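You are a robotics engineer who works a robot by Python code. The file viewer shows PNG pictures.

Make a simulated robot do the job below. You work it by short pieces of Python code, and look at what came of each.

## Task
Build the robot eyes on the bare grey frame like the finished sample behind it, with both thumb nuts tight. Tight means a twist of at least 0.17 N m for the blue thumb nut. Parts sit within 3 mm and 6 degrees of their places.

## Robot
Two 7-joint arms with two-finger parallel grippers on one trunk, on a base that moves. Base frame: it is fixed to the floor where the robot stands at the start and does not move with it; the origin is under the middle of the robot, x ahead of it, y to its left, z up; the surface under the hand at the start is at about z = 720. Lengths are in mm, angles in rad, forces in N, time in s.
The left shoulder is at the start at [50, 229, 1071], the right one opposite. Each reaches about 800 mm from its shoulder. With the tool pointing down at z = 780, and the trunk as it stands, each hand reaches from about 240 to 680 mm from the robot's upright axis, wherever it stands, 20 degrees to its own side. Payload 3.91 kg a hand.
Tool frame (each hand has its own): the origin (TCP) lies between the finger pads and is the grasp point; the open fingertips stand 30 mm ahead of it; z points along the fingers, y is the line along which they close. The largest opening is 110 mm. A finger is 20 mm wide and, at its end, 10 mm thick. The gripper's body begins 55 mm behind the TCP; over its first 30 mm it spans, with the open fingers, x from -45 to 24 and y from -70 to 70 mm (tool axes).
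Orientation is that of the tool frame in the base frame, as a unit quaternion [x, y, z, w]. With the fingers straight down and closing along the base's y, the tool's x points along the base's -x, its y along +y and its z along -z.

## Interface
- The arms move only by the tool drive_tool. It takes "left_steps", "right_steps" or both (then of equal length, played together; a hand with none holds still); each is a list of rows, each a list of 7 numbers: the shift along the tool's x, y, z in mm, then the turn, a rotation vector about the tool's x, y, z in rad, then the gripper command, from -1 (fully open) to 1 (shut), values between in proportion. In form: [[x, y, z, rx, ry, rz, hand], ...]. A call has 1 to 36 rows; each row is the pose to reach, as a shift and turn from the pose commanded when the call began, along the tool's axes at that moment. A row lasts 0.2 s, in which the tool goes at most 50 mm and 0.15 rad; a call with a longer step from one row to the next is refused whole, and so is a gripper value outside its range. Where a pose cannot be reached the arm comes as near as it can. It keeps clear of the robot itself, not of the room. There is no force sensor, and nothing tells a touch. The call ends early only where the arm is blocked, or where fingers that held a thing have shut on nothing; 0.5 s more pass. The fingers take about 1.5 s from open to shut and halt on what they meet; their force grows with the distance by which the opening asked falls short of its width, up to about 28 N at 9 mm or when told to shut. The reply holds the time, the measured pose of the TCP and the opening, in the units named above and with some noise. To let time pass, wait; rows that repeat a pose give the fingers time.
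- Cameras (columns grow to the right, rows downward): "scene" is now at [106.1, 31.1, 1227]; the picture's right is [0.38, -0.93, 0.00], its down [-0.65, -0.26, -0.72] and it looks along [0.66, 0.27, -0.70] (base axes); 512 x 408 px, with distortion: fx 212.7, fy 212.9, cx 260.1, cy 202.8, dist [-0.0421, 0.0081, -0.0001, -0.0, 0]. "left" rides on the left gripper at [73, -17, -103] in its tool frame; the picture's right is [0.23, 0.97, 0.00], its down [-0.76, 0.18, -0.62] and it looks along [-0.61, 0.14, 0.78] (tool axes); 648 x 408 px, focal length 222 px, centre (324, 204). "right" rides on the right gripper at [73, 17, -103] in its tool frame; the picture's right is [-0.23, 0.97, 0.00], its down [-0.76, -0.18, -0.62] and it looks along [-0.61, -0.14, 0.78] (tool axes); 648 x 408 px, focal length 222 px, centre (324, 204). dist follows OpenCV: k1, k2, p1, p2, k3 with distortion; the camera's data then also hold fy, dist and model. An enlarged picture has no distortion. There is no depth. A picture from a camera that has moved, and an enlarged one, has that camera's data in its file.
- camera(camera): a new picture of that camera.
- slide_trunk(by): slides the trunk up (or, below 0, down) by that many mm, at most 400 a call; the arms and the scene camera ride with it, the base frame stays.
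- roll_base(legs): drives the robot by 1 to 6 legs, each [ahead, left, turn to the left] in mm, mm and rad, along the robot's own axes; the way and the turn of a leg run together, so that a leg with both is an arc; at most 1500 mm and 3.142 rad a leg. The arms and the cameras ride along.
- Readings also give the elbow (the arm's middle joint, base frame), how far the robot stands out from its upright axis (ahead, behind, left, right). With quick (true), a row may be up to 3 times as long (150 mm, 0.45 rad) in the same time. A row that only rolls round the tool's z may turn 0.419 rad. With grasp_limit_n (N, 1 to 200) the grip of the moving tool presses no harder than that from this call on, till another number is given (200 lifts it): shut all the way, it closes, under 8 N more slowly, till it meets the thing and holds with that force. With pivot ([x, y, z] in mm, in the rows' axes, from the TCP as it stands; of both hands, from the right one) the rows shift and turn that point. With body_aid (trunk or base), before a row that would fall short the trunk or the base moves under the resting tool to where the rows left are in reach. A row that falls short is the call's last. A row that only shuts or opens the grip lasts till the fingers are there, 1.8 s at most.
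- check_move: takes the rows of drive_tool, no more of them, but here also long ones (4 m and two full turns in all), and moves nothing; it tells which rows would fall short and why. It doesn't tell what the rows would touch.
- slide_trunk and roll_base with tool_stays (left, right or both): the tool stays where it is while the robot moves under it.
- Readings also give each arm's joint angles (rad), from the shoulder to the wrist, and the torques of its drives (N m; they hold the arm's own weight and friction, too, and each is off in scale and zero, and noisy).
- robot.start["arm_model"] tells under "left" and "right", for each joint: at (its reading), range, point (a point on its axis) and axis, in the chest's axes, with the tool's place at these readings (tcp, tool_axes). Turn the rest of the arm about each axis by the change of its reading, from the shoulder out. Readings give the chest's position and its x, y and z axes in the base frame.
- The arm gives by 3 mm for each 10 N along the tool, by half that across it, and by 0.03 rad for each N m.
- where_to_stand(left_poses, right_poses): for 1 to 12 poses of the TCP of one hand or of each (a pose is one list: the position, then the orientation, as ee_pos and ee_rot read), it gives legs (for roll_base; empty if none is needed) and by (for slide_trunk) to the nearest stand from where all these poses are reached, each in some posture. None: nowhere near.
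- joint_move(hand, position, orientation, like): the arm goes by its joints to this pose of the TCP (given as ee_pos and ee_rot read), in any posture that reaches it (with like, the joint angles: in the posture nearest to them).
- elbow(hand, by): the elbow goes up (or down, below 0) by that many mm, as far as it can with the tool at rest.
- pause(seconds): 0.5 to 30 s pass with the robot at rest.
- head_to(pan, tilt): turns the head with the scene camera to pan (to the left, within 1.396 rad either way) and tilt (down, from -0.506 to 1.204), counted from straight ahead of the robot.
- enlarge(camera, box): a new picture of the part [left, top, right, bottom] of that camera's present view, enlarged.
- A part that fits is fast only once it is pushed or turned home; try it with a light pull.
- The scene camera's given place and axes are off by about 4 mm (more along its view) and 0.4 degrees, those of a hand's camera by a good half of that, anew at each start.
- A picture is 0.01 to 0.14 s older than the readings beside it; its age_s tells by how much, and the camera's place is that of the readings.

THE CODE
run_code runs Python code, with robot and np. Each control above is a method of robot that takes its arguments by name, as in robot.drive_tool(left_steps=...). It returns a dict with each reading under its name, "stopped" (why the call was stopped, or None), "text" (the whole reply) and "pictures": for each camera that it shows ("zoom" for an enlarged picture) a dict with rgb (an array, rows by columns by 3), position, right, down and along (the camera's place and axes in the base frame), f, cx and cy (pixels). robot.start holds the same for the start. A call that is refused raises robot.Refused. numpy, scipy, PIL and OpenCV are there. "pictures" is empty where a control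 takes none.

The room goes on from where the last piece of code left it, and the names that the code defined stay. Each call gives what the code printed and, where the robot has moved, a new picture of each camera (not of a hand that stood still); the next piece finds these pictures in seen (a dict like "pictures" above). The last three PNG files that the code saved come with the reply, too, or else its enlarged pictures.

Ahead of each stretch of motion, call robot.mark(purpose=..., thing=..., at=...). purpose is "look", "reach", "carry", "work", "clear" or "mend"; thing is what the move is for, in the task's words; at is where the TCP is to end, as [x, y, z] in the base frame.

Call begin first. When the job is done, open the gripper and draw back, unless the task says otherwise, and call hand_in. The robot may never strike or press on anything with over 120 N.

Request:
begin()

```text
The code runs in /workdir/runs/start0.
t: 0.0
left_ee_pos: [365.6, 443.5, 1080.7]
left_ee_rot: [0.0, 1.0, 0.0, 0.001]
left_grip_width: 110.1
left_joint angles: [-0.021, 2.073, 0.243, 1.71, 2.103, -1.693, 0.243]
left_joint torques: [5.83, 11.25, 5.45, -1.42, -0.01, -0.09, 0.09]
left_elbow: [71.5, 498.1, 1223.4]
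right_ee_pos: [414.7, 35.9, 1072.5]
right_ee_rot: [0.0, 1.0, 0.0, 0.0]
right_grip_width: 109.6
right_joint angles: [1.906, 0.11, -1.379, 1.417, -1.265, 1.836, -1.761]
right_joint torques: [12.3, 1.4, 3.73, -2.49, -0.03, -0.29, 0.08]
right_elbow: [338.1, -244.7, 1173.9]
trunk travel left (down, up): [-291.0, 212.0]
robot x, y, heading: [-0.5, 0.3, -0.0]
stands out: [460.0, 295.0, 566.0, 304.0]
chest position: [0.9, 0.7, 1070.8]
chest axes: [[1.0, 0.0, 0.0], [0.0, 1.0, 0.0], [0.0, 0.0, 1.0]]
head pan, tilt: [0.384, 0.771]
at 0 s; pictures: scene, right, left
```

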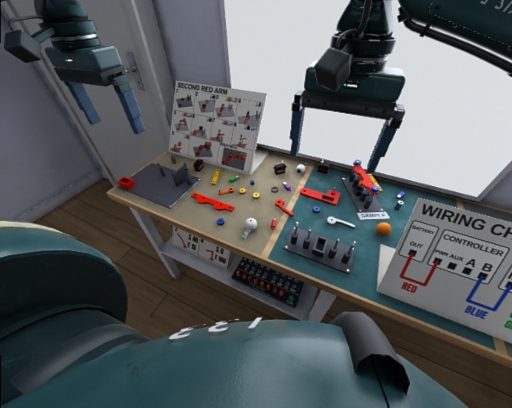

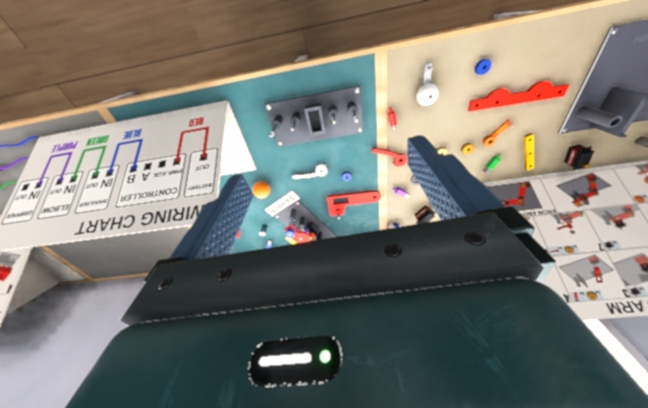

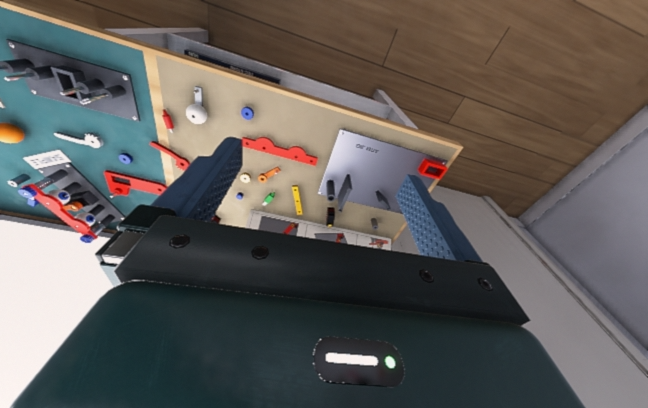

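```python
from PIL import Image
import cv2, os
print(robot.start.keys())
print(robot.start['text'] if 'text' in robot.start else '')
def save(rgb,name):
    Image.fromarray(np.asarray(rgb).astype(np.uint8)).save(name)
def zoom(cam,box,name=None):
    r=robot.enlarge(camera=cam,box=list(box))
    p=r['pictures']['zoom']
    if name: save(p['rgb'],name)
    return p
p=zoom('scene',[260,140,420,280],'z1.png')
print({k:(v.shape if k=='rgb' else v) for k,v in p.items()})
p=zoom('scene',[330,150,400,225],'z2.png')
p=zoom('scene',[160,140,320,260],'z3.png')
print(os.getcwd())
```

```text
dict_keys(['stopped', 'text', 't', 'left_ee_pos', 'left_ee_rot', 'left_grip_width', 'left_joint angles', 'left_joint torques', 'left_elbow', 'right_ee_pos', 'right_ee_rot', 'right_grip_width', 'right_joint angles', 'right_joint torques', 'right_elbow', 'trunk travel left (down, up)', 'robot x, y, heading', 'stands out', 'chest position', 'chest axes', 'head pan, tilt', 'pictures', 'arm_model'])
t: 0.0
left_ee_pos: [365.6, 443.5, 1080.7]
left_ee_rot: [0.0, 1.0, 0.0, 0.001]
left_grip_width: 110.1
left_joint angles: [-0.021, 2.073, 0.243, 1.71, 2.103, -1.693, 0.243]
left_joint torques: [5.83, 11.25, 5.45, -1.42, -0.01, -0.09, 0.09]
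left_elbow: [71.5, 498.1, 1223.4]
right_ee_pos: [414.7, 35.9, 1072.5]
right_ee_rot: [0.0, 1.0, 0.0, 0.0]
right_grip_width: 109.6
right_joint angles: [1.906, 0.11, -1.379, 1.417, -1.265, 1.836, -1.761]
right_joint torques: [12.3, 1.4, 3.73, -2.49, -0.03, -0.29, 0.08]
right_elbow: [338.1, -244.7, 1173.9]
trunk travel left (down, up): [-291.0, 212.0]
robot x, y, heading: [-0.5, 0.3, -0.0]
stands out: [460.0, 295.0, 566.0, 304.0]
chest position: [0.9, 0.7, 1070.8]
chest axes: [[1.0, 0.0, 0.0], [0.0, 1.0, 0.0], [0.0, 0.0, 1.0]]
head pan, tilt: [0.384, 0.771]
{'position': array([ 106.1,   31.1, 1227. ]), 'right': array([ 0.3753, -0.9269,  0.    ]), 'down': array([-0.6463, -0.2617, -0.7168]), 'along': array([ 0.6644,  0.269 , -0.6973]), 'f': 606.6, 'cx': 21.8, 'cy': 183.4, 'age_s': 0.042, 'rgb': (410, 512, 3)}
/workdir/runs/start0
at 0 s; pictures: z1.png, z2.png, z3.png
```

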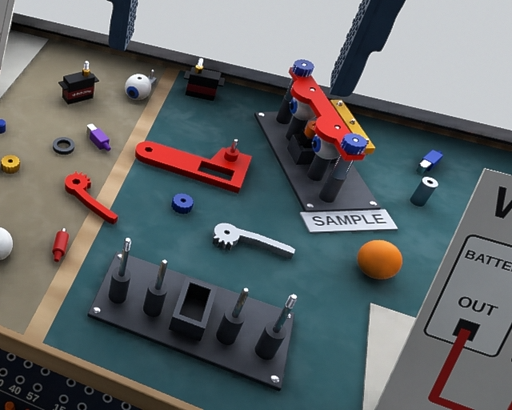

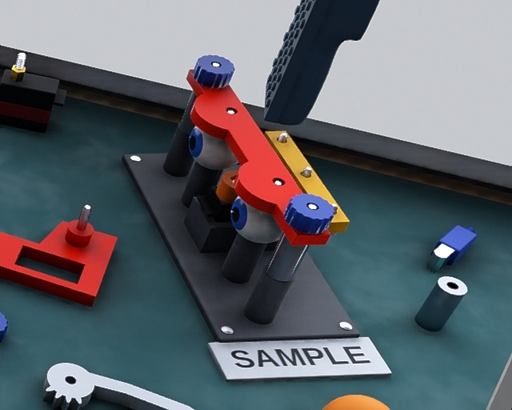

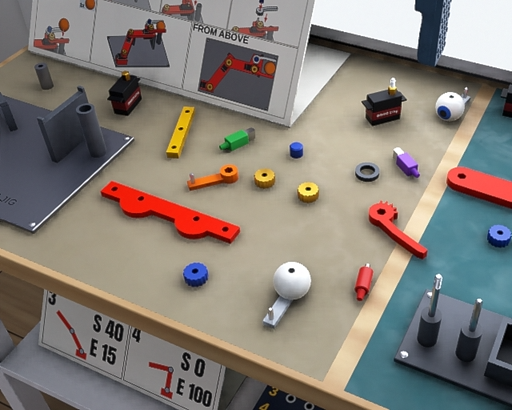

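```python
def zs(cam,box,name,s=2):
    p=zoom(cam,box)
    im=Image.fromarray(p['rgb']); im=im.resize((im.width*s,im.height*s),Image.BICUBIC); im.save(name)
    return p
Z={}
Z['s_sample']=zs('scene',[340,152,390,204],'z1.png')
Z['r_sample']=zs('right',[265,195,345,250],'z2.png')
Z['l_sample']=zs('left',[0,155,130,250],'z3.png')
for k,p in Z.items(): print(k,{k:(v.shape if k=='rgb' else v) for k,v in p.items()})
```

```text
s_sample {'position': array([ 106.1,   31.1, 1227. ]), 'right': array([ 0.3753, -0.9269,  0.    ]), 'down': array([-0.6463, -0.2617, -0.7168]), 'along': array([ 0.6644,  0.269 , -0.6973]), 'f': 1649.2, 'cx': -567.9, 'cy': 400.1, 'age_s': 0.042, 'rgb': (410, 512, 3)}
r_sample {'position': array([ 340.9,   52.7, 1173.5]), 'right': array([ 2.267e-01,  9.739e-01, -1.000e-04]), 'down': array([ 0.7607, -0.177 ,  0.6246]), 'along': array([ 0.6083, -0.1416, -0.781 ]), 'f': 1645.3, 'cx': 464.9, 'cy': 66.8, 'age_s': 0.047, 'rgb': (408, 648, 3)}
l_sample {'position': array([ 290.7,  425.4, 1184. ]), 'right': array([-0.2284,  0.9736,  0.0015]), 'down': array([0.7605, 0.1775, 0.6246]), 'along': array([ 0.6078,  0.1438, -0.7809]), 'f': 952.5, 'cx': 1391.5, 'cy': 210.4, 'age_s': 0.032, 'rgb': (408, 648, 3)}
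at 0 s; pictures: z1.png, z2.png, z3.png
```

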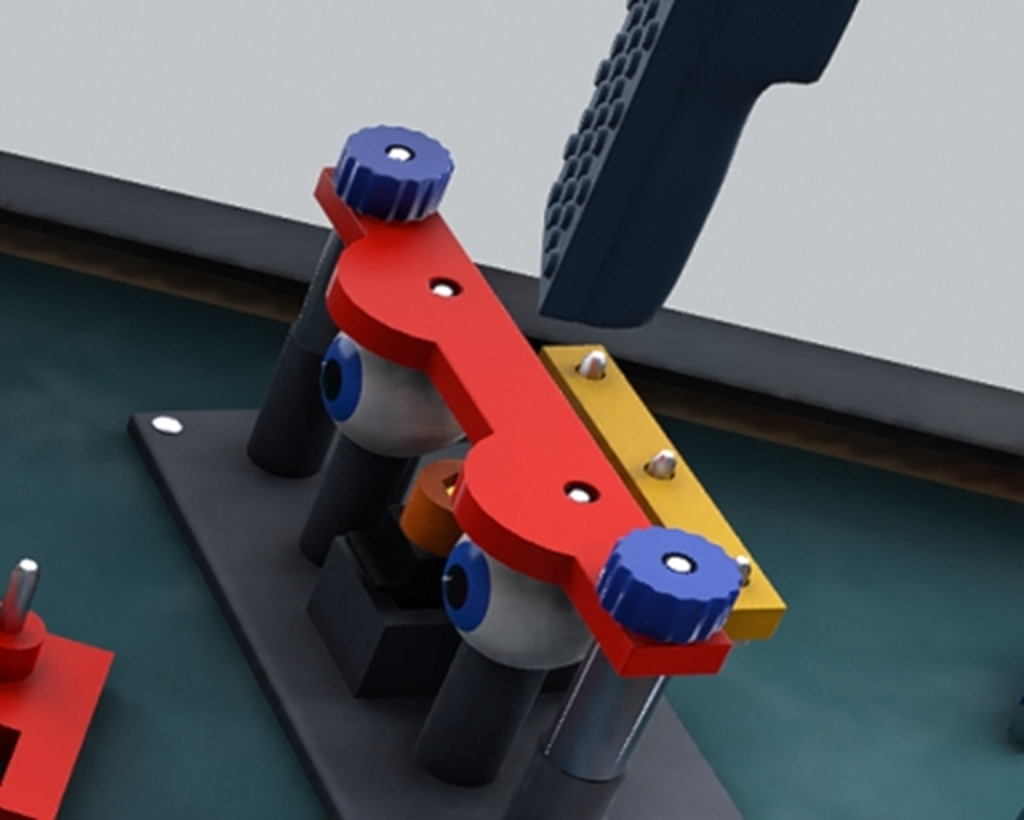

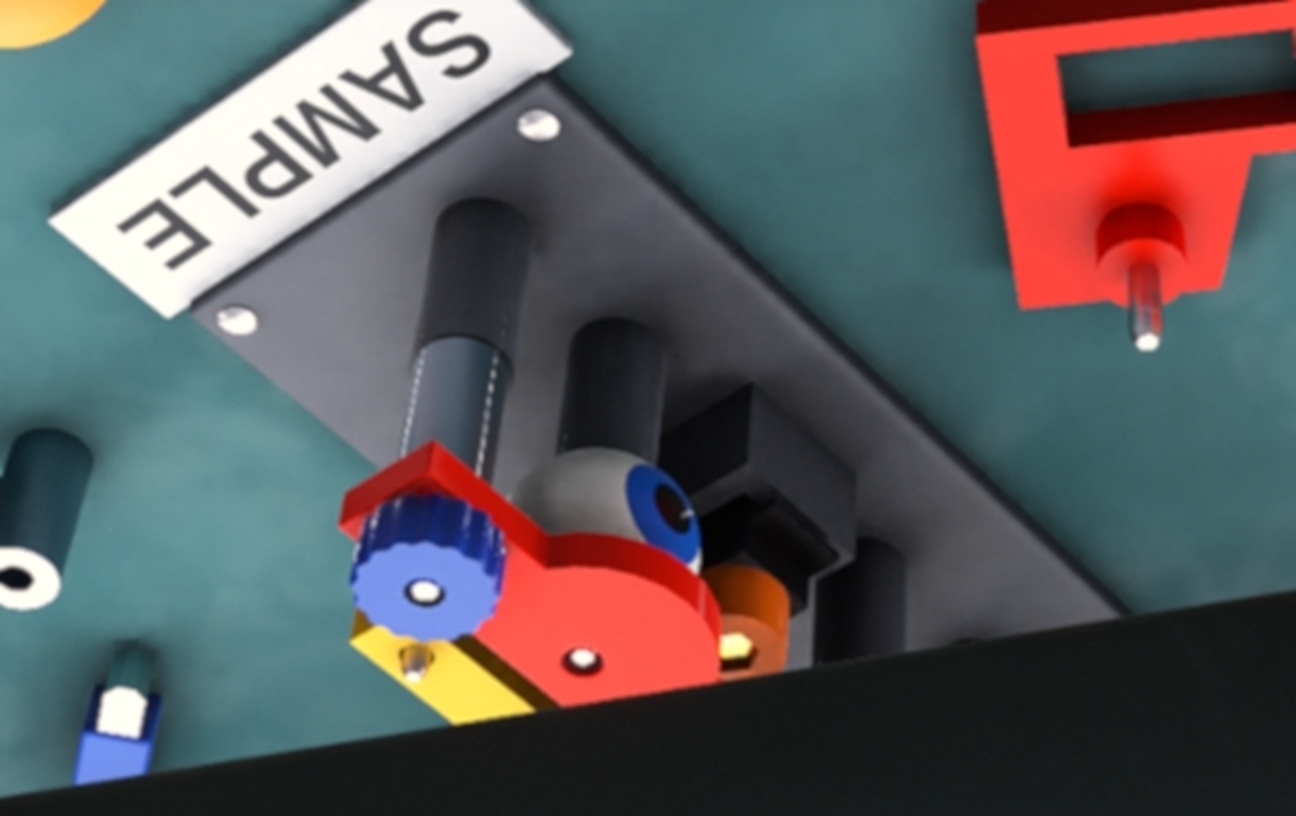

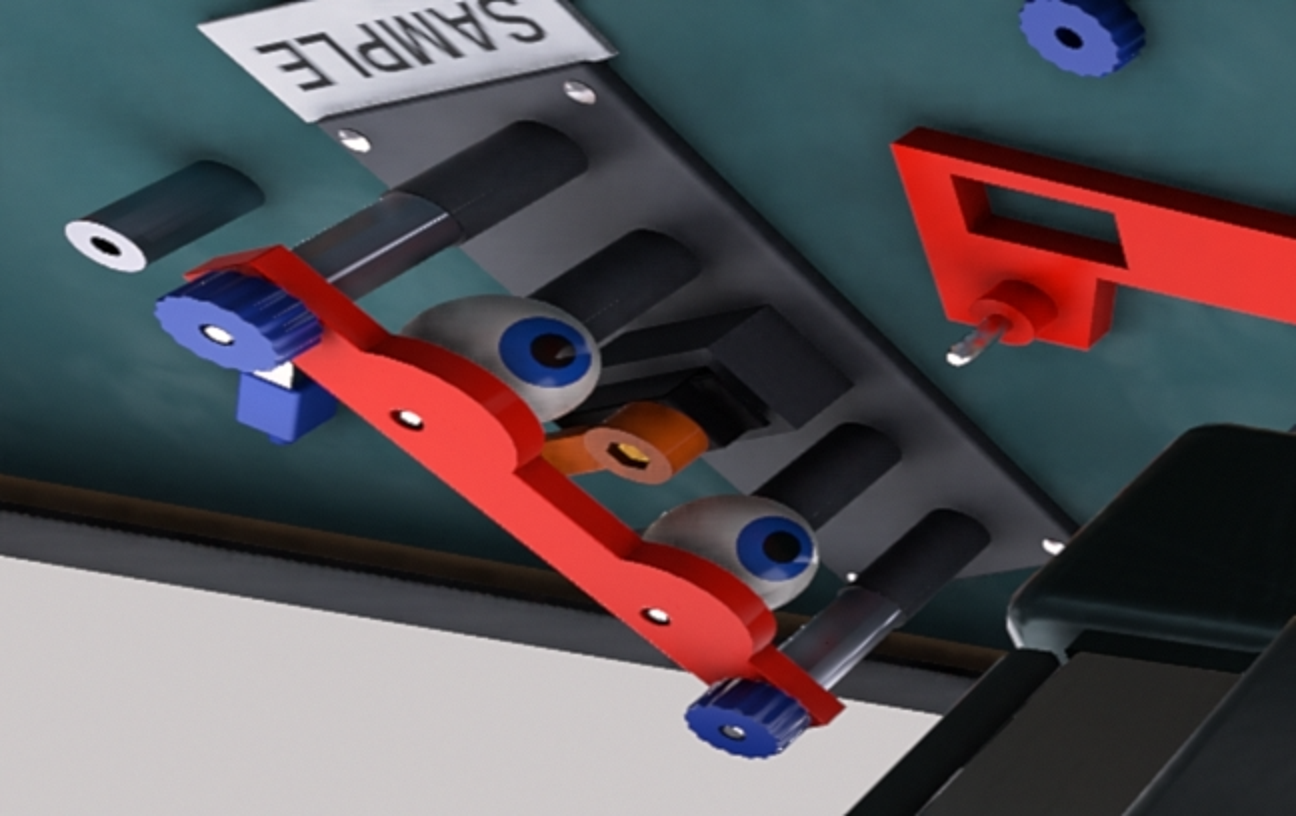

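```python
Z['s_a']=zs('scene',[265,145,335,200],'z1.png')
Z['s_b']=zs('scene',[160,145,245,215],'z2.png')
Z['s_c']=zs('scene',[280,215,360,280],'z3.png')
```

```text
at 0 s; pictures: z1.png, z2.png, z3.png
```

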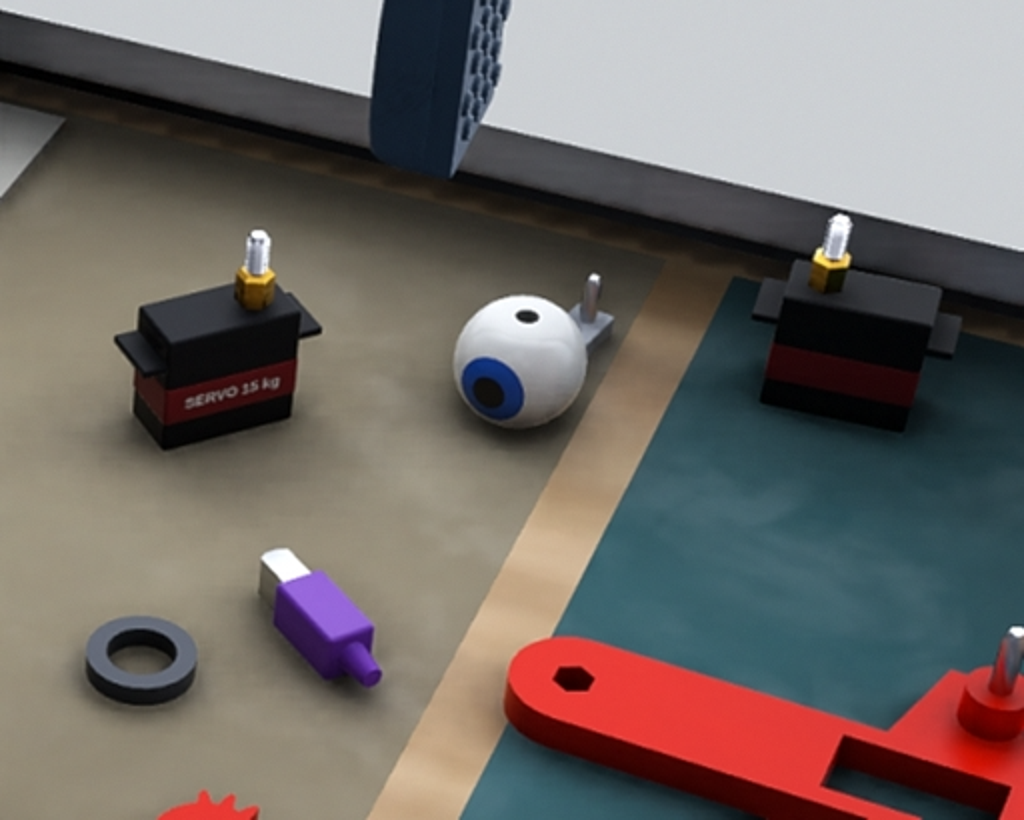

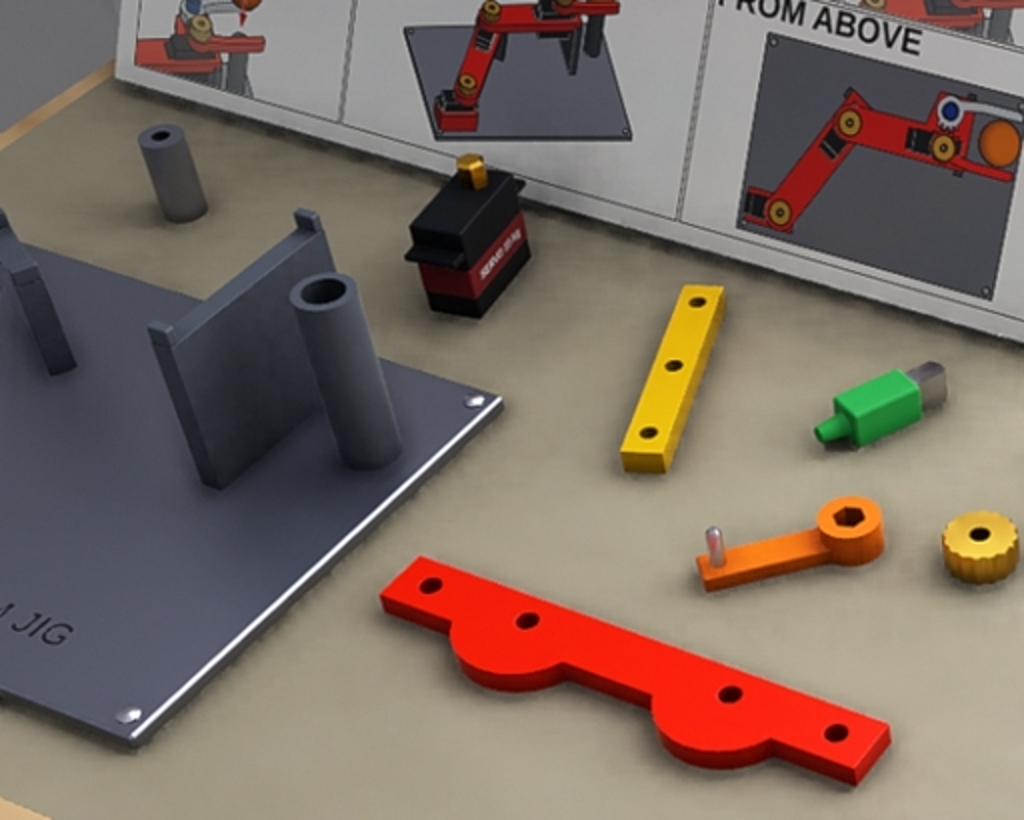

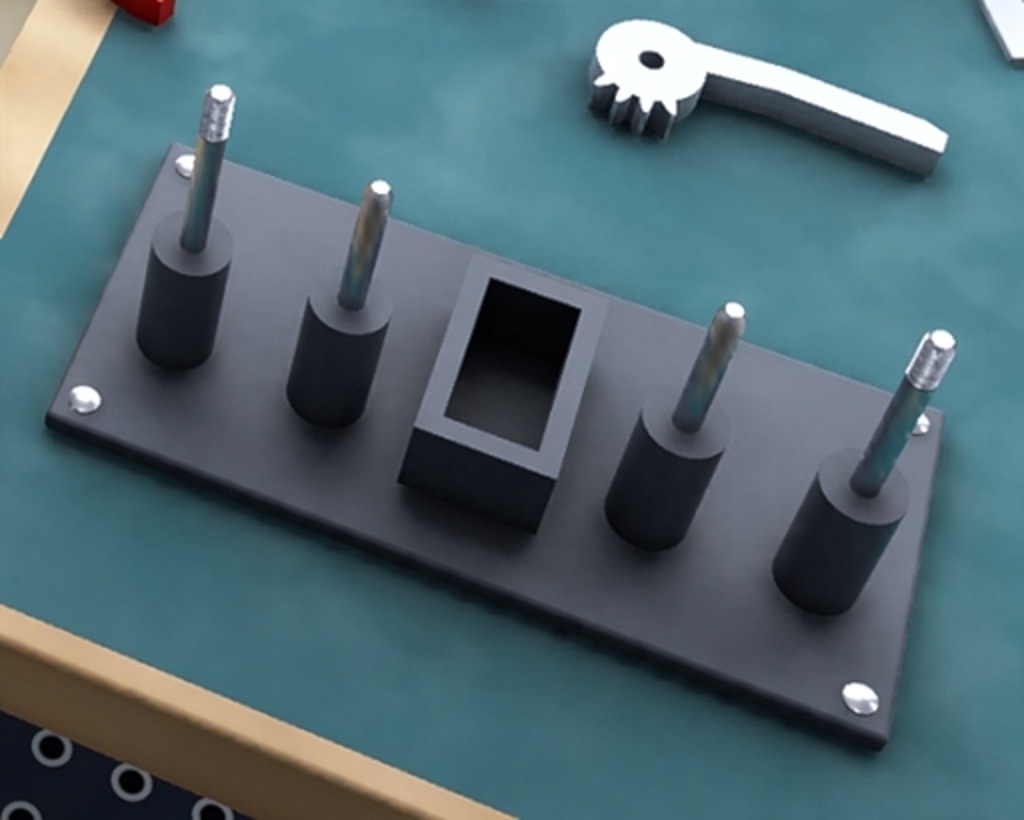

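```python
Z['r_frame']=zs('right',[260,78,370,150],'z1.png')
Z['r_b']=zs('right',[400,45,600,185],'z2.png')
Z['r_c']=zs('right',[320,140,460,235],'z3.png')
```

```text
at 0 s; pictures: z1.png, z2.png, z3.png
```

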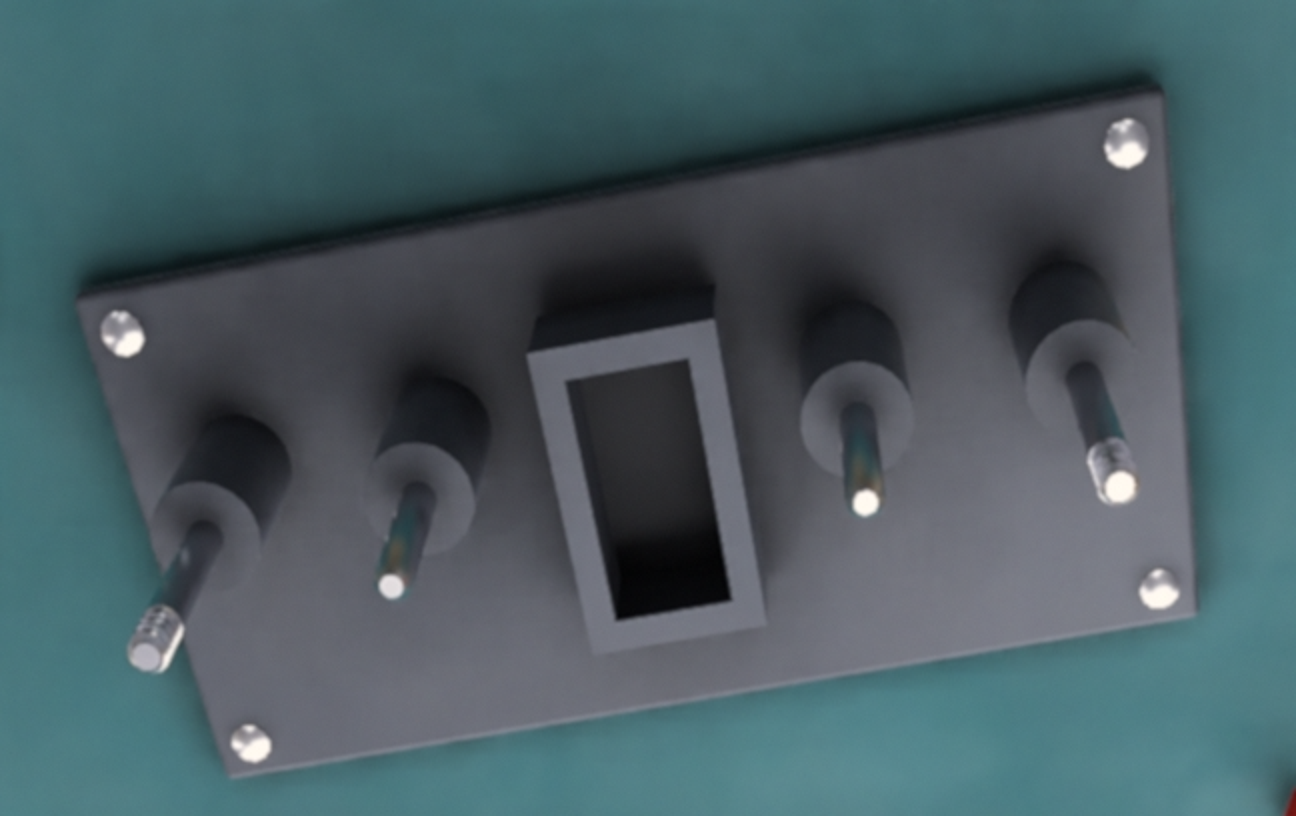

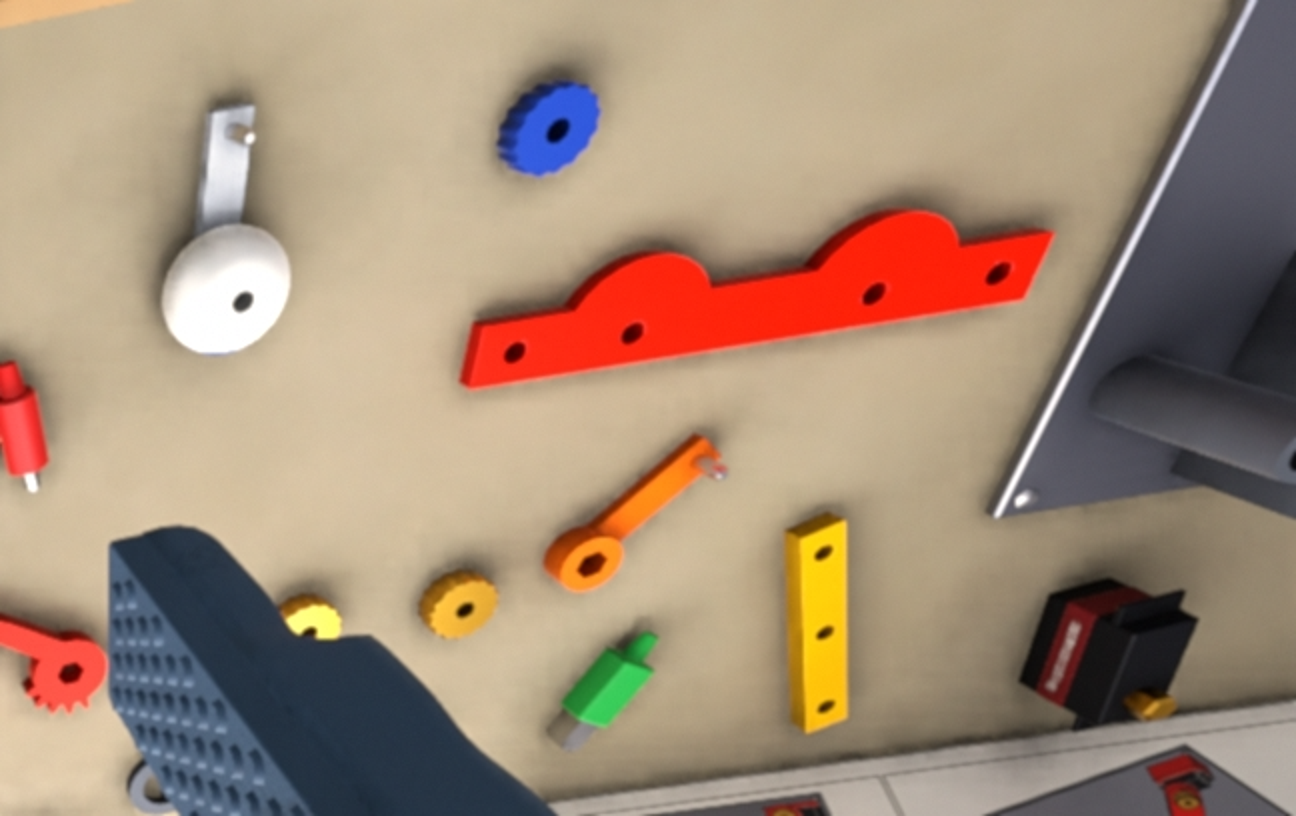

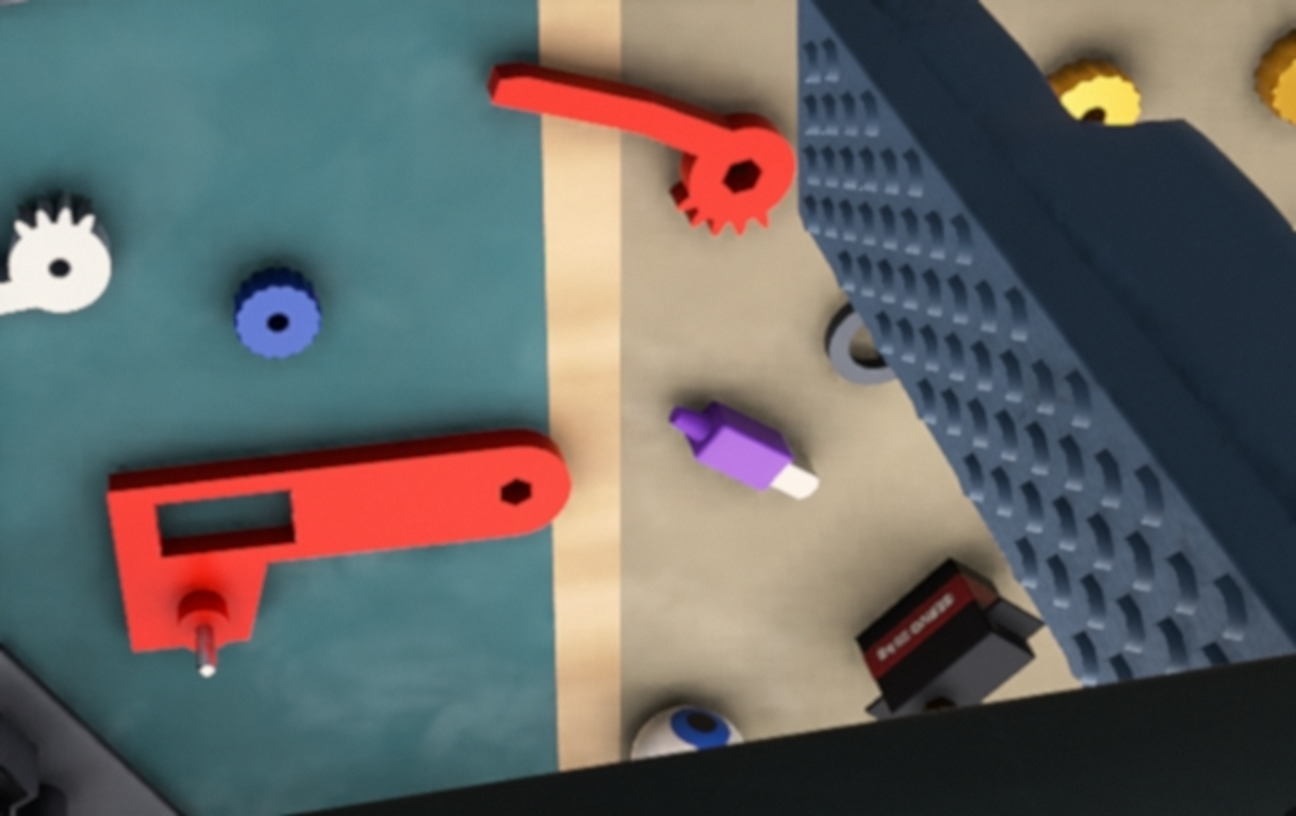

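```python
Z['l_a']=zs('left',[225,125,335,225],'z1.png')
Z['l_b']=zs('left',[305,165,405,240],'z2.png')
Z['l_frame']=zs('left',[0,30,150,125],'z3.png')
```

```text
at 0 s; pictures: z1.png, z2.png, z3.png
```

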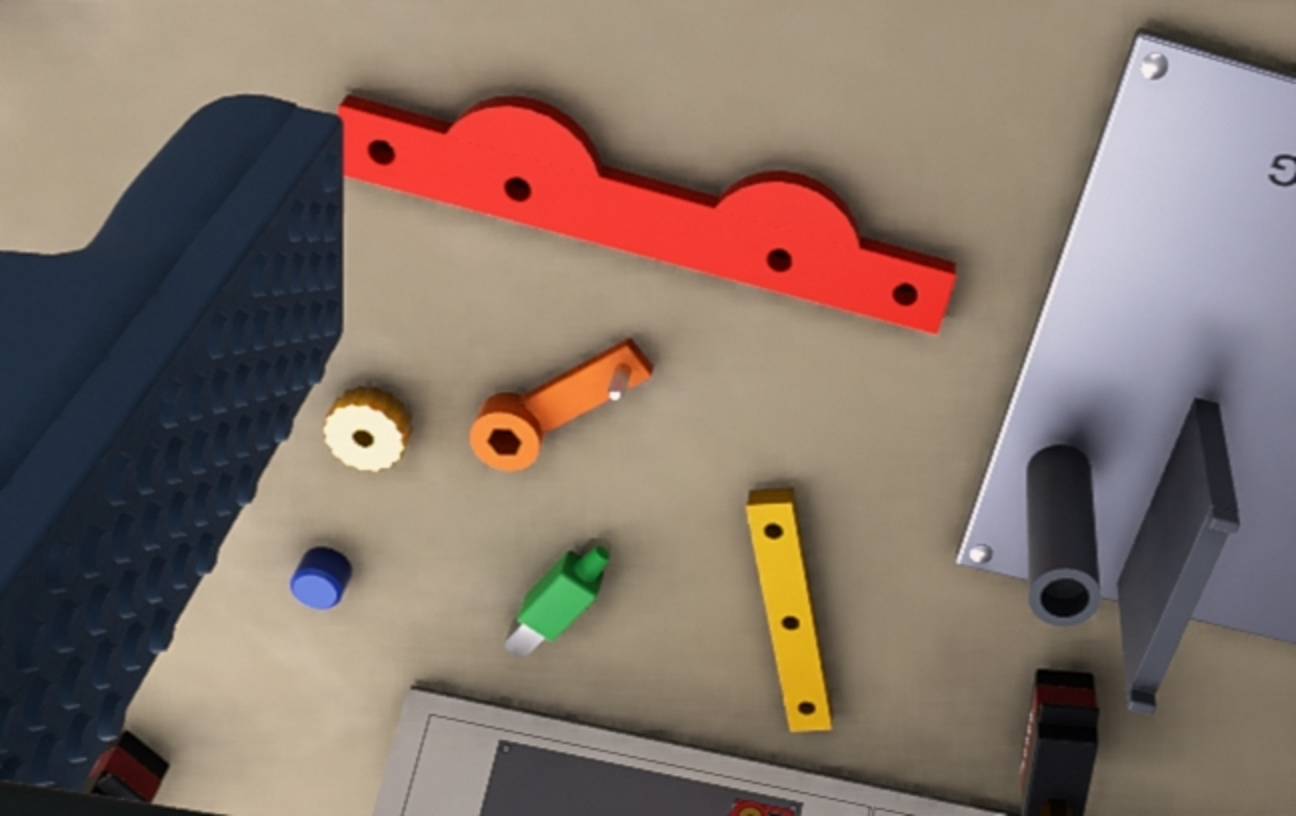

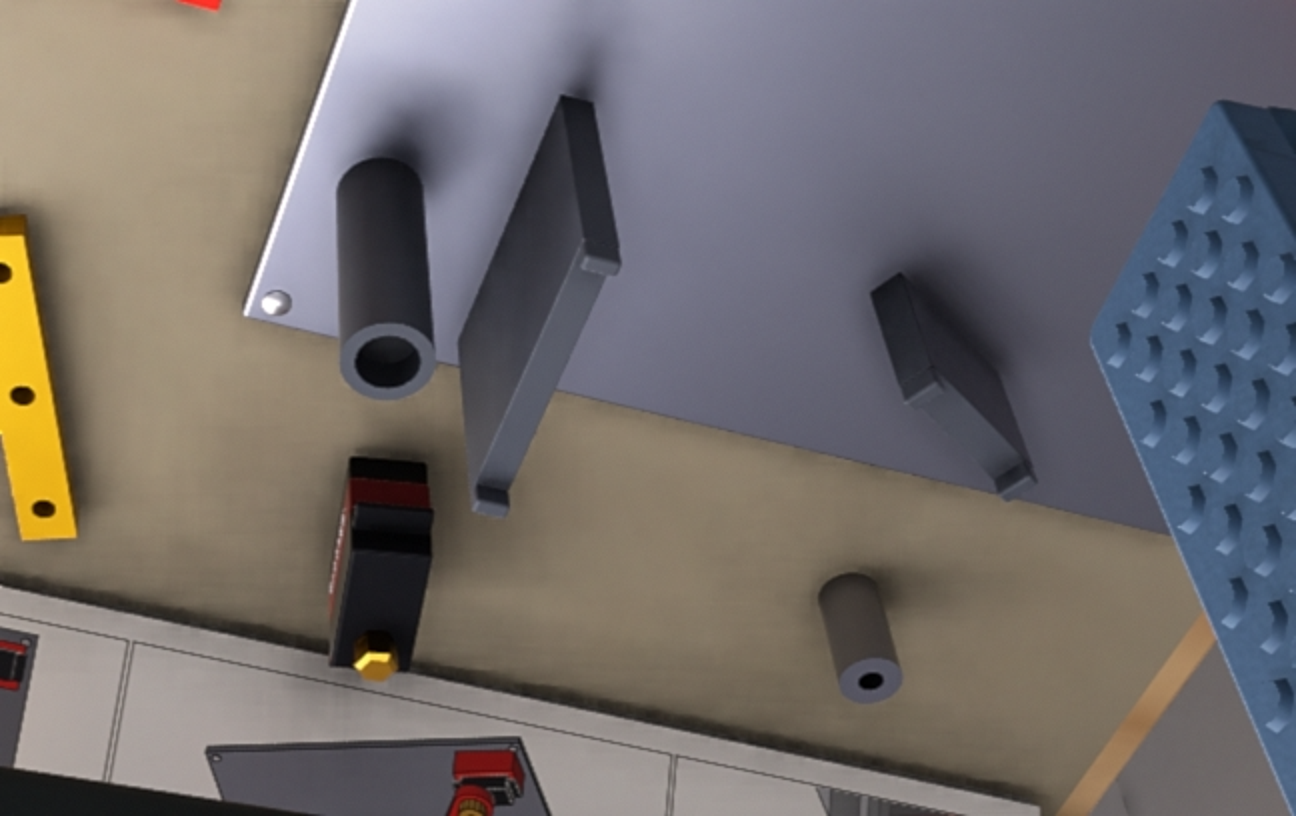

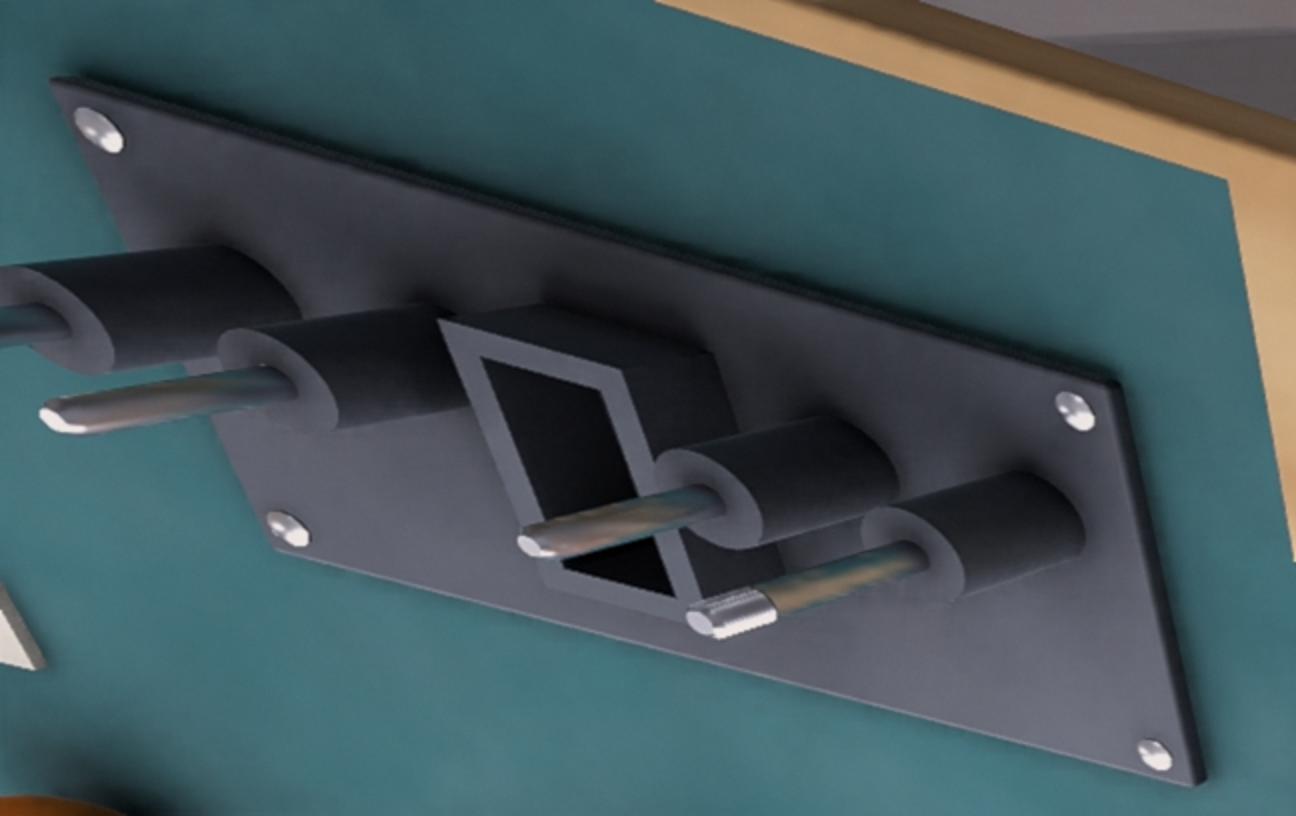

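```python
Z['s_poster']=zs('scene',[160,75,275,180],'z1.png')
Z['s_right']=zs('scene',[370,170,512,340],'z2.png')
Z['s_left']=zs('scene',[95,130,215,230],'z3.png')
import json
print(robot.start['arm_model'])
print({k:{a:(b.shape if a=='rgb' else b) for a,b in v.items()} for k,v in robot.start['pictures'].items()})
```

```text
{'left': {'at': [-0.02025, 2.0738, 0.24295, 1.71077, 2.10277, -1.6921, 0.24278], 'range': [[-1.15192, 2.96706], [-0.40143, 2.56563], [-2.56563, 2.56563], [0.03491, 2.51327], [-2.86234, 2.86234], [-2.00713, 2.00713], [-3.00197, 3.00197]], 'point': [[50.0, 164.6, 0.0], [50.0, 229.0, 0.0], [50.9, 310.5, 44.8], [72.5, 498.3, 153.2], [168.0, 492.6, 175.0], [364.6, 444.2, 199.9], [364.6, 444.2, 144.9]], 'axis': [[0.0, -1.0, 0.0], [0.9998, 0.0, -0.0202], [-0.0098, -0.8761, -0.482], [0.2233, 0.4679, -0.8551], [-0.9638, 0.237, -0.122], [-0.2388, -0.9711, -0.0005], [-0.001, -0.0002, 1.0]], 'slides': [False, False, False, False, False, False, False], 'tcp': [364.8, 444.3, 9.9], 'tool_axes': [[-1.0, -0.0017, -0.001], [-0.0017, 1.0, 0.0002], [0.001, 0.0002, -1.0]]}, 'right': {'at': [1.9052, 0.10961, -1.37933, 1.41721, -1.26624, 1.83626, -1.76069], 'range': [[-1.15192, 2.96706], [-0.40143, 2.56563], [-2.56563, 2.56563], [0.03491, 2.51327], [-2.86234, 2.86234], [-2.00713, 2.00713], [-3.00197, 3.00197]], 'point': [[50.0, -164.6, 0.0], [50.0, -229.0, 0.0], [137.3, -239.2, 30.3], [341.9, -243.4, 105.4], [377.8, -157.6, 136.4], [415.0, 35.7, 189.9], [415.0, 35.7, 134.9]], 'axis': [[0.0, -1.0, 0.0], [0.3281, 0.0, -0.9446], [0.939, -0.1095, 0.3262], [-0.3418, -0.1891, 0.9205], [0.1823, 0.9476, 0.2623], [-0.982, 0.1889, 0.0], [0.0, 0.0, -1.0]], 'slides': [False, False, False, False, False, False, False], 'tcp': [415.0, 35.7, -0.1], 'tool_axes': [[-1.0, 0.0001, 0.0], [0.0001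, 1.0, 0.0], [0.0, 0.0, -1.0]]}}
{'scene': {'position': array([ 106.1,   31.1, 1227. ]), 'right': array([ 0.3753, -0.9269,  0.    ]), 'down': array([-0.6463, -0.2617, -0.7168]), 'along': array([ 0.6644,  0.269 , -0.6973]), 'f': 212.7, 'cx': 260.1, 'cy': 202.8, 'fy': 212.9, 'dist': array([-0.0421,  0.0081, -0.0001, -0.    ,  0.    ]), 'model': 'radial', 'age_s': 0.042, 'rgb': (408, 512, 3)}, 'right': {'position': array([ 340.9,   52.7, 1173.5]), 'right': array([ 2.267e-01,  9.739e-01, -1.000e-04]), 'down': array([ 0.7607, -0.177 ,  0.6246]), 'along': array([ 0.6083, -0.1416, -0.781 ]), 'f': 221.8, 'cx': 324.0, 'cy': 204.0, 'age_s': 0.047, 'rgb': (408, 648, 3)}, 'left': {'position': array([ 290.7,  425.4, 1184. ]), 'right': array([-0.2284,  0.9736,  0.0015]), 'down': array([0.7605, 0.1775, 0.6246]), 'along': array([ 0.6078,  0.1438, -0.7809]), 'f': 221.8, 'cx': 324.0, 'cy': 204.0, 'age_s': 0.032, 'rgb': (408, 648, 3)}}
at 0 s; pictures: z1.png, z2.png, z3.png
```

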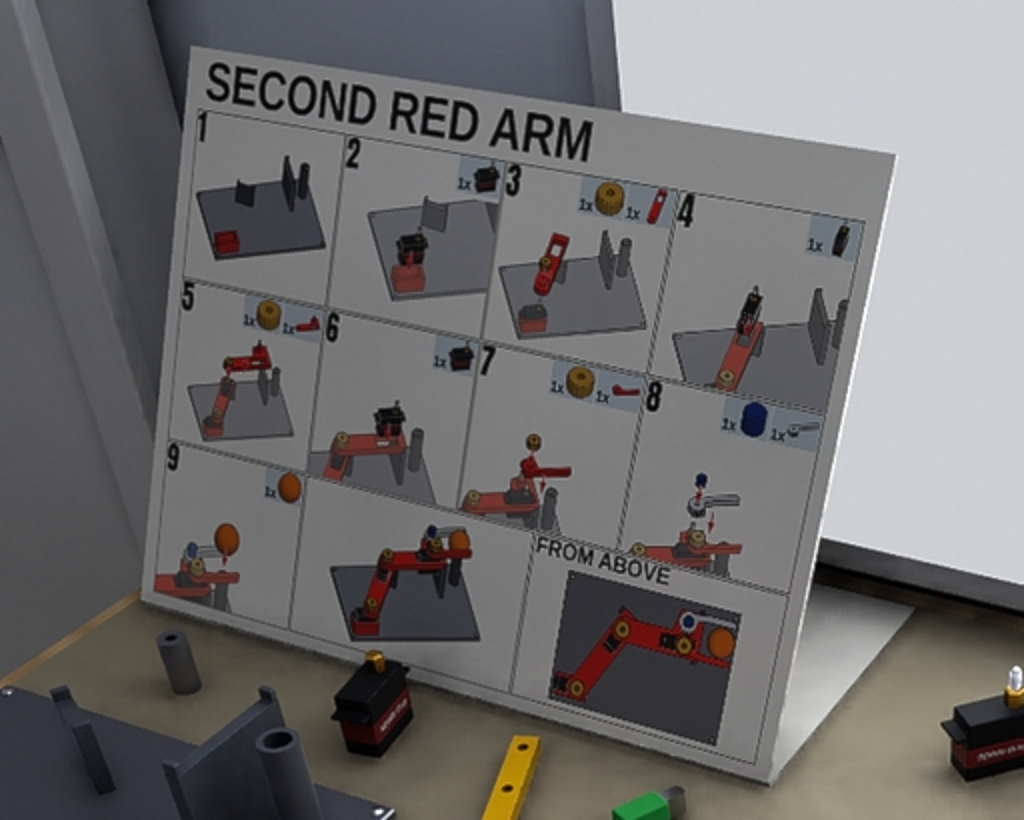

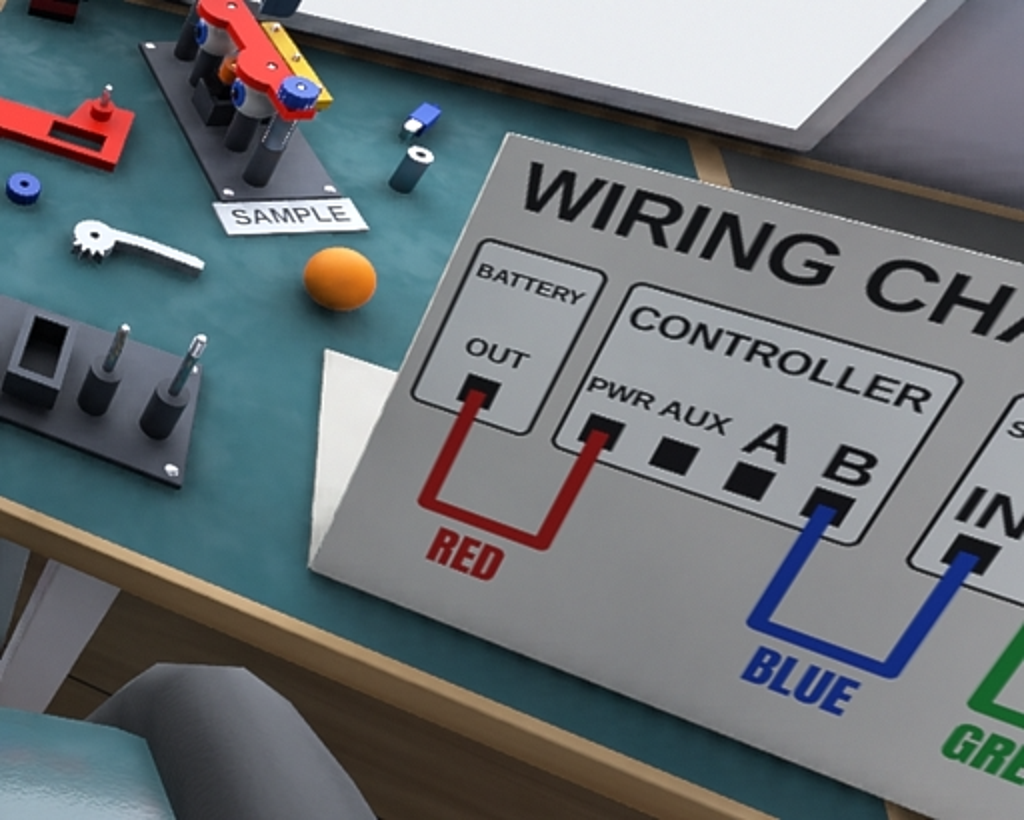

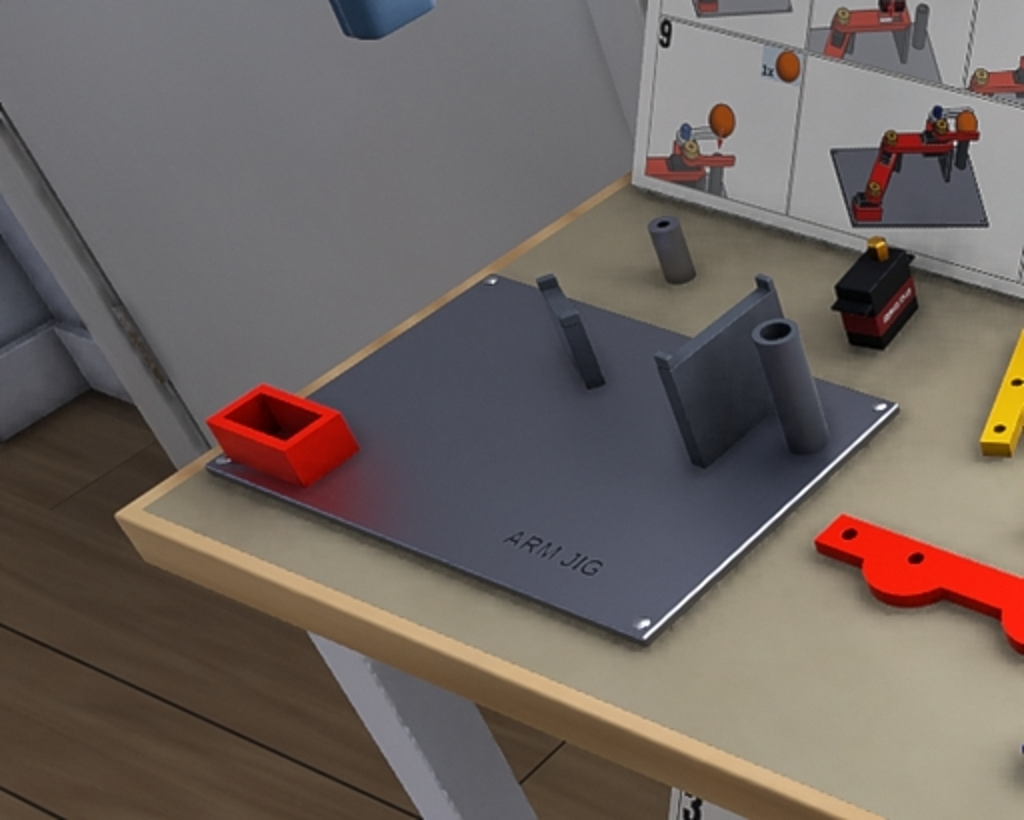

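```python
from scipy.spatial.transform import Rotation as Rot
from scipy.optimize import least_squares
np.set_printoptions(precision=2,suppress=True,linewidth=160)
def ray(p,u,v,s=2):
    d=p['right']*((u/s-p['cx'])/p['f'])+p['down']*((v/s-p['cy'])/p['f'])+p['along']
    return np.array(p['position'],float),d/np.linalg.norm(d)
def onz(p,u,v,z,s=2):
    o,d=ray(p,u,v,s); return o+d*(z-o[2])/d[2]
def proj(p,X,s=2):
    X=np.asarray(X,float); d=X-p['position']
    z=d@p['along']; return np.stack([(d@p['right']/z*p['f']+p['cx'])*s,(d@p['down']/z*p['f']+p['cy'])*s],-1)
def tri(obs):
    A=np.zeros((3,3));b=np.zeros(3);rs=[]
    for k,u,v in obs:
        o,d=ray(Z[k] if isinstance(k,str) else k,u,v); M=np.eye(3)-np.outer(d,d);A+=M;b+=M@o;rs.append((o,M))
    X=np.linalg.solve(A,b); return X,np.array([np.linalg.norm(M@(X-o)) for o,M in rs])
OBS={
'studL':[('s_c',220,93),('r_frame',1120,487),('l_frame',700,622)],
'pinL':[('s_c',380,187),('r_frame',865,502),('l_frame',530,545)],
'pinR':[('s_c',735,310),('r_frame',391,586),('l_frame',50,417)],
'studR':[('s_c',941,339),('r_frame',146,655)],
'scrNL':[('s_c',85,399),('r_frame',1126,143),('l_frame',1075,411)],
'scrNR':[('s_c',860,698),('r_frame',123,333),('l_frame',99,130)],
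'scrFL':[('r_frame',1159,588),('l_frame',1154,754)],
'scrFR':[('r_frame',251,743),('l_frame',288,528)],
'pkNL':[('s_c',444,416),('r_frame',689,359),('l_frame',600,390)],
'pkNR':[('s_c',539,450),('r_frame',566,381),('l_frame',481,356)],
'pkFL':[('s_c',491,278),('r_frame',732,600),('l_frame',675,597)],
'pkFR':[('s_c',581,310),('r_frame',616,620),('l_frame',563,567)],
'pkoNL':[('s_c',414,427),('r_frame',715,319),('l_frame',622,369)],
'pkoNR':[('s_c',556,479),('r_frame',527,353),('l_frame',438,319)],
'plNL':[('s_c',47,415),('r_frame',1163,92),('l_frame',1092,392)],
'browH1':[('s_b',836,733),('r_b',514,352),('l_a',381,152)],
'browH2':[('s_b',730,694),('r_b',632,333),('l_a',517,189)],
'browH3':[('s_b',527,620),('r_b',874,293),('l_a',779,260)],
'browH4':[('s_b',431,585),('r_b',998,273),('l_a',905,294)],
'linkH1':[('s_b',649,432),('r_b',823,552),('l_a',773,531)],
'linkH2':[('s_b',674,365),('r_b',824,632),('l_a',790,623)],
'linkH3':[('s_b',697,302),('r_b',826,706),('l_a',807,708)],
'hornHex':[('s_b',850,516),('r_b',592,564),('l_a',505,441)],
'hornPin':[('s_b',713,530),('r_b',722,472),('l_a',615,395)],
'servoHex':[('s_b',470,160),('r_b',1160,708),('l_b',376,664)],
'spL':[('s_b',161,135),('l_b',870,681),('s_left',663,223)],
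'spR':[('r_sample',14,578),('l_sample',106,246),('s_right',421,155)],
'nutR':[('r_c',278,322),('l_sample',1069,38),('s_right',23,184)],
'S_nutN':[('s_sample',679,564),('r_sample',424,591),('l_sample',217,334)],
'S_nutF':[('s_sample',399,154),('l_sample',734,731)],
'S_pinN':[('s_sample',581,493),('r_sample',582,660),('l_sample',407,420)],
'S_pinF':[('s_sample',445,288),('l_sample',656,616)],
'S_hex':[('r_sample',735,650),('l_sample',628,455)],
'S_scr1':[('r_sample',539,125),('l_sample',579,92)],
'S_scr2':[('r_sample',237,320),('l_sample',354,140)],
'S_lpN':[('s_sample',744,562),('r_sample',414,675)],
}
for k,o in OBS.items():
    X,r=tri(o); print(k,X,r)
```

```text
studL [468.14  76.62 812.88] [1.13 0.47 0.69]
pinL [465.96  40.92 801.21] [1.2  0.43 0.83]
pinR [461.36 -30.3  802.15] [0.9  0.05 0.88]
studR [458.32 -65.2  816.32] [0. 0.]
scrNL [444.28  90.87 727.02] [1.68 0.61 1.13]
scrNR [434.02 -77.01 728.68] [0.97 0.15 0.99]
scrFL [517.42  87.03 726.31] [0.12 0.12]
scrFR [507.44 -81.76 727.42] [0.39 0.39]
pkNL [454.42  16.04 748.94] [1.19 0.28 0.93]
pkNR [453.21  -4.14 749.07] [1.37 0.28 1.11]
pkFL [494.37  13.66 748.95] [1.1  0.31 0.81]
pkFR [493.06  -6.46 749.13] [1.   0.17 0.84]
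pkoNL [449.56  21.47 748.44] [1.31 0.32 1.02]
pkoNR [447.65  -8.9  749.17] [1.11 0.33 0.88]
plNL [437.95  97.23 728.14] [0.62 0.71 0.37]
browH1 [521.72 308.68 727.25] [2.16 1.26 1.  ]
browH2 [524.07 344.47 727.44] [2.29 1.32 1.08]
browH3 [528.65 416.14 727.62] [2.5  1.44 1.18]
browH4 [531.11 451.96 727.5 ] [2.71 1.52 1.3 ]
linkH1 [618.77 428.25 728.62] [2.56 1.55 1.1 ]
linkH2 [652.94 438.98 728.7 ] [2.42 1.49 1.01]
linkH3 [687.23 450.1  728.64] [2.36 1.45 1.  ]
hornHex [602.93 346.76 731.53] [2.58 1.45 1.24]
hornPin [574.39 377.46 738.82] [2.47 1.83 0.95]
servoHex [687.23 533.99 764.71] [2.99 1.54 1.57]
spL [681.16 662.12 748.5 ] [1.07 2.2  1.16]
spR [ 731.03 -210.27  753.54] [0.36 0.23 0.16]
nutR [620.17  42.52 731.8 ] [0.11 0.4  0.51]
S_nutN [ 692.63 -110.98  813.89] [0.04 0.11 0.1 ]
S_nutF [823.6  -51.38 813.01] [0.2 0.2]
S_pinN [725.38 -96.05 802.57] [0.12 0.16 0.04]
S_pinF [790.94 -66.47 802.04] [0.11 0.11]
S_hex [756.17 -79.35 776.16] [0.19 0.19]
S_scr1 [670.22 -93.38 728.23] [0.27 0.27]
S_scr2 [ 701.06 -160.26  728.2 ] [0.29 0.29]
S_lpN [ 745.21 -134.8   780.79] [0.24 0.24]
at 0 s; pictures: none, as the robot has not moved
```

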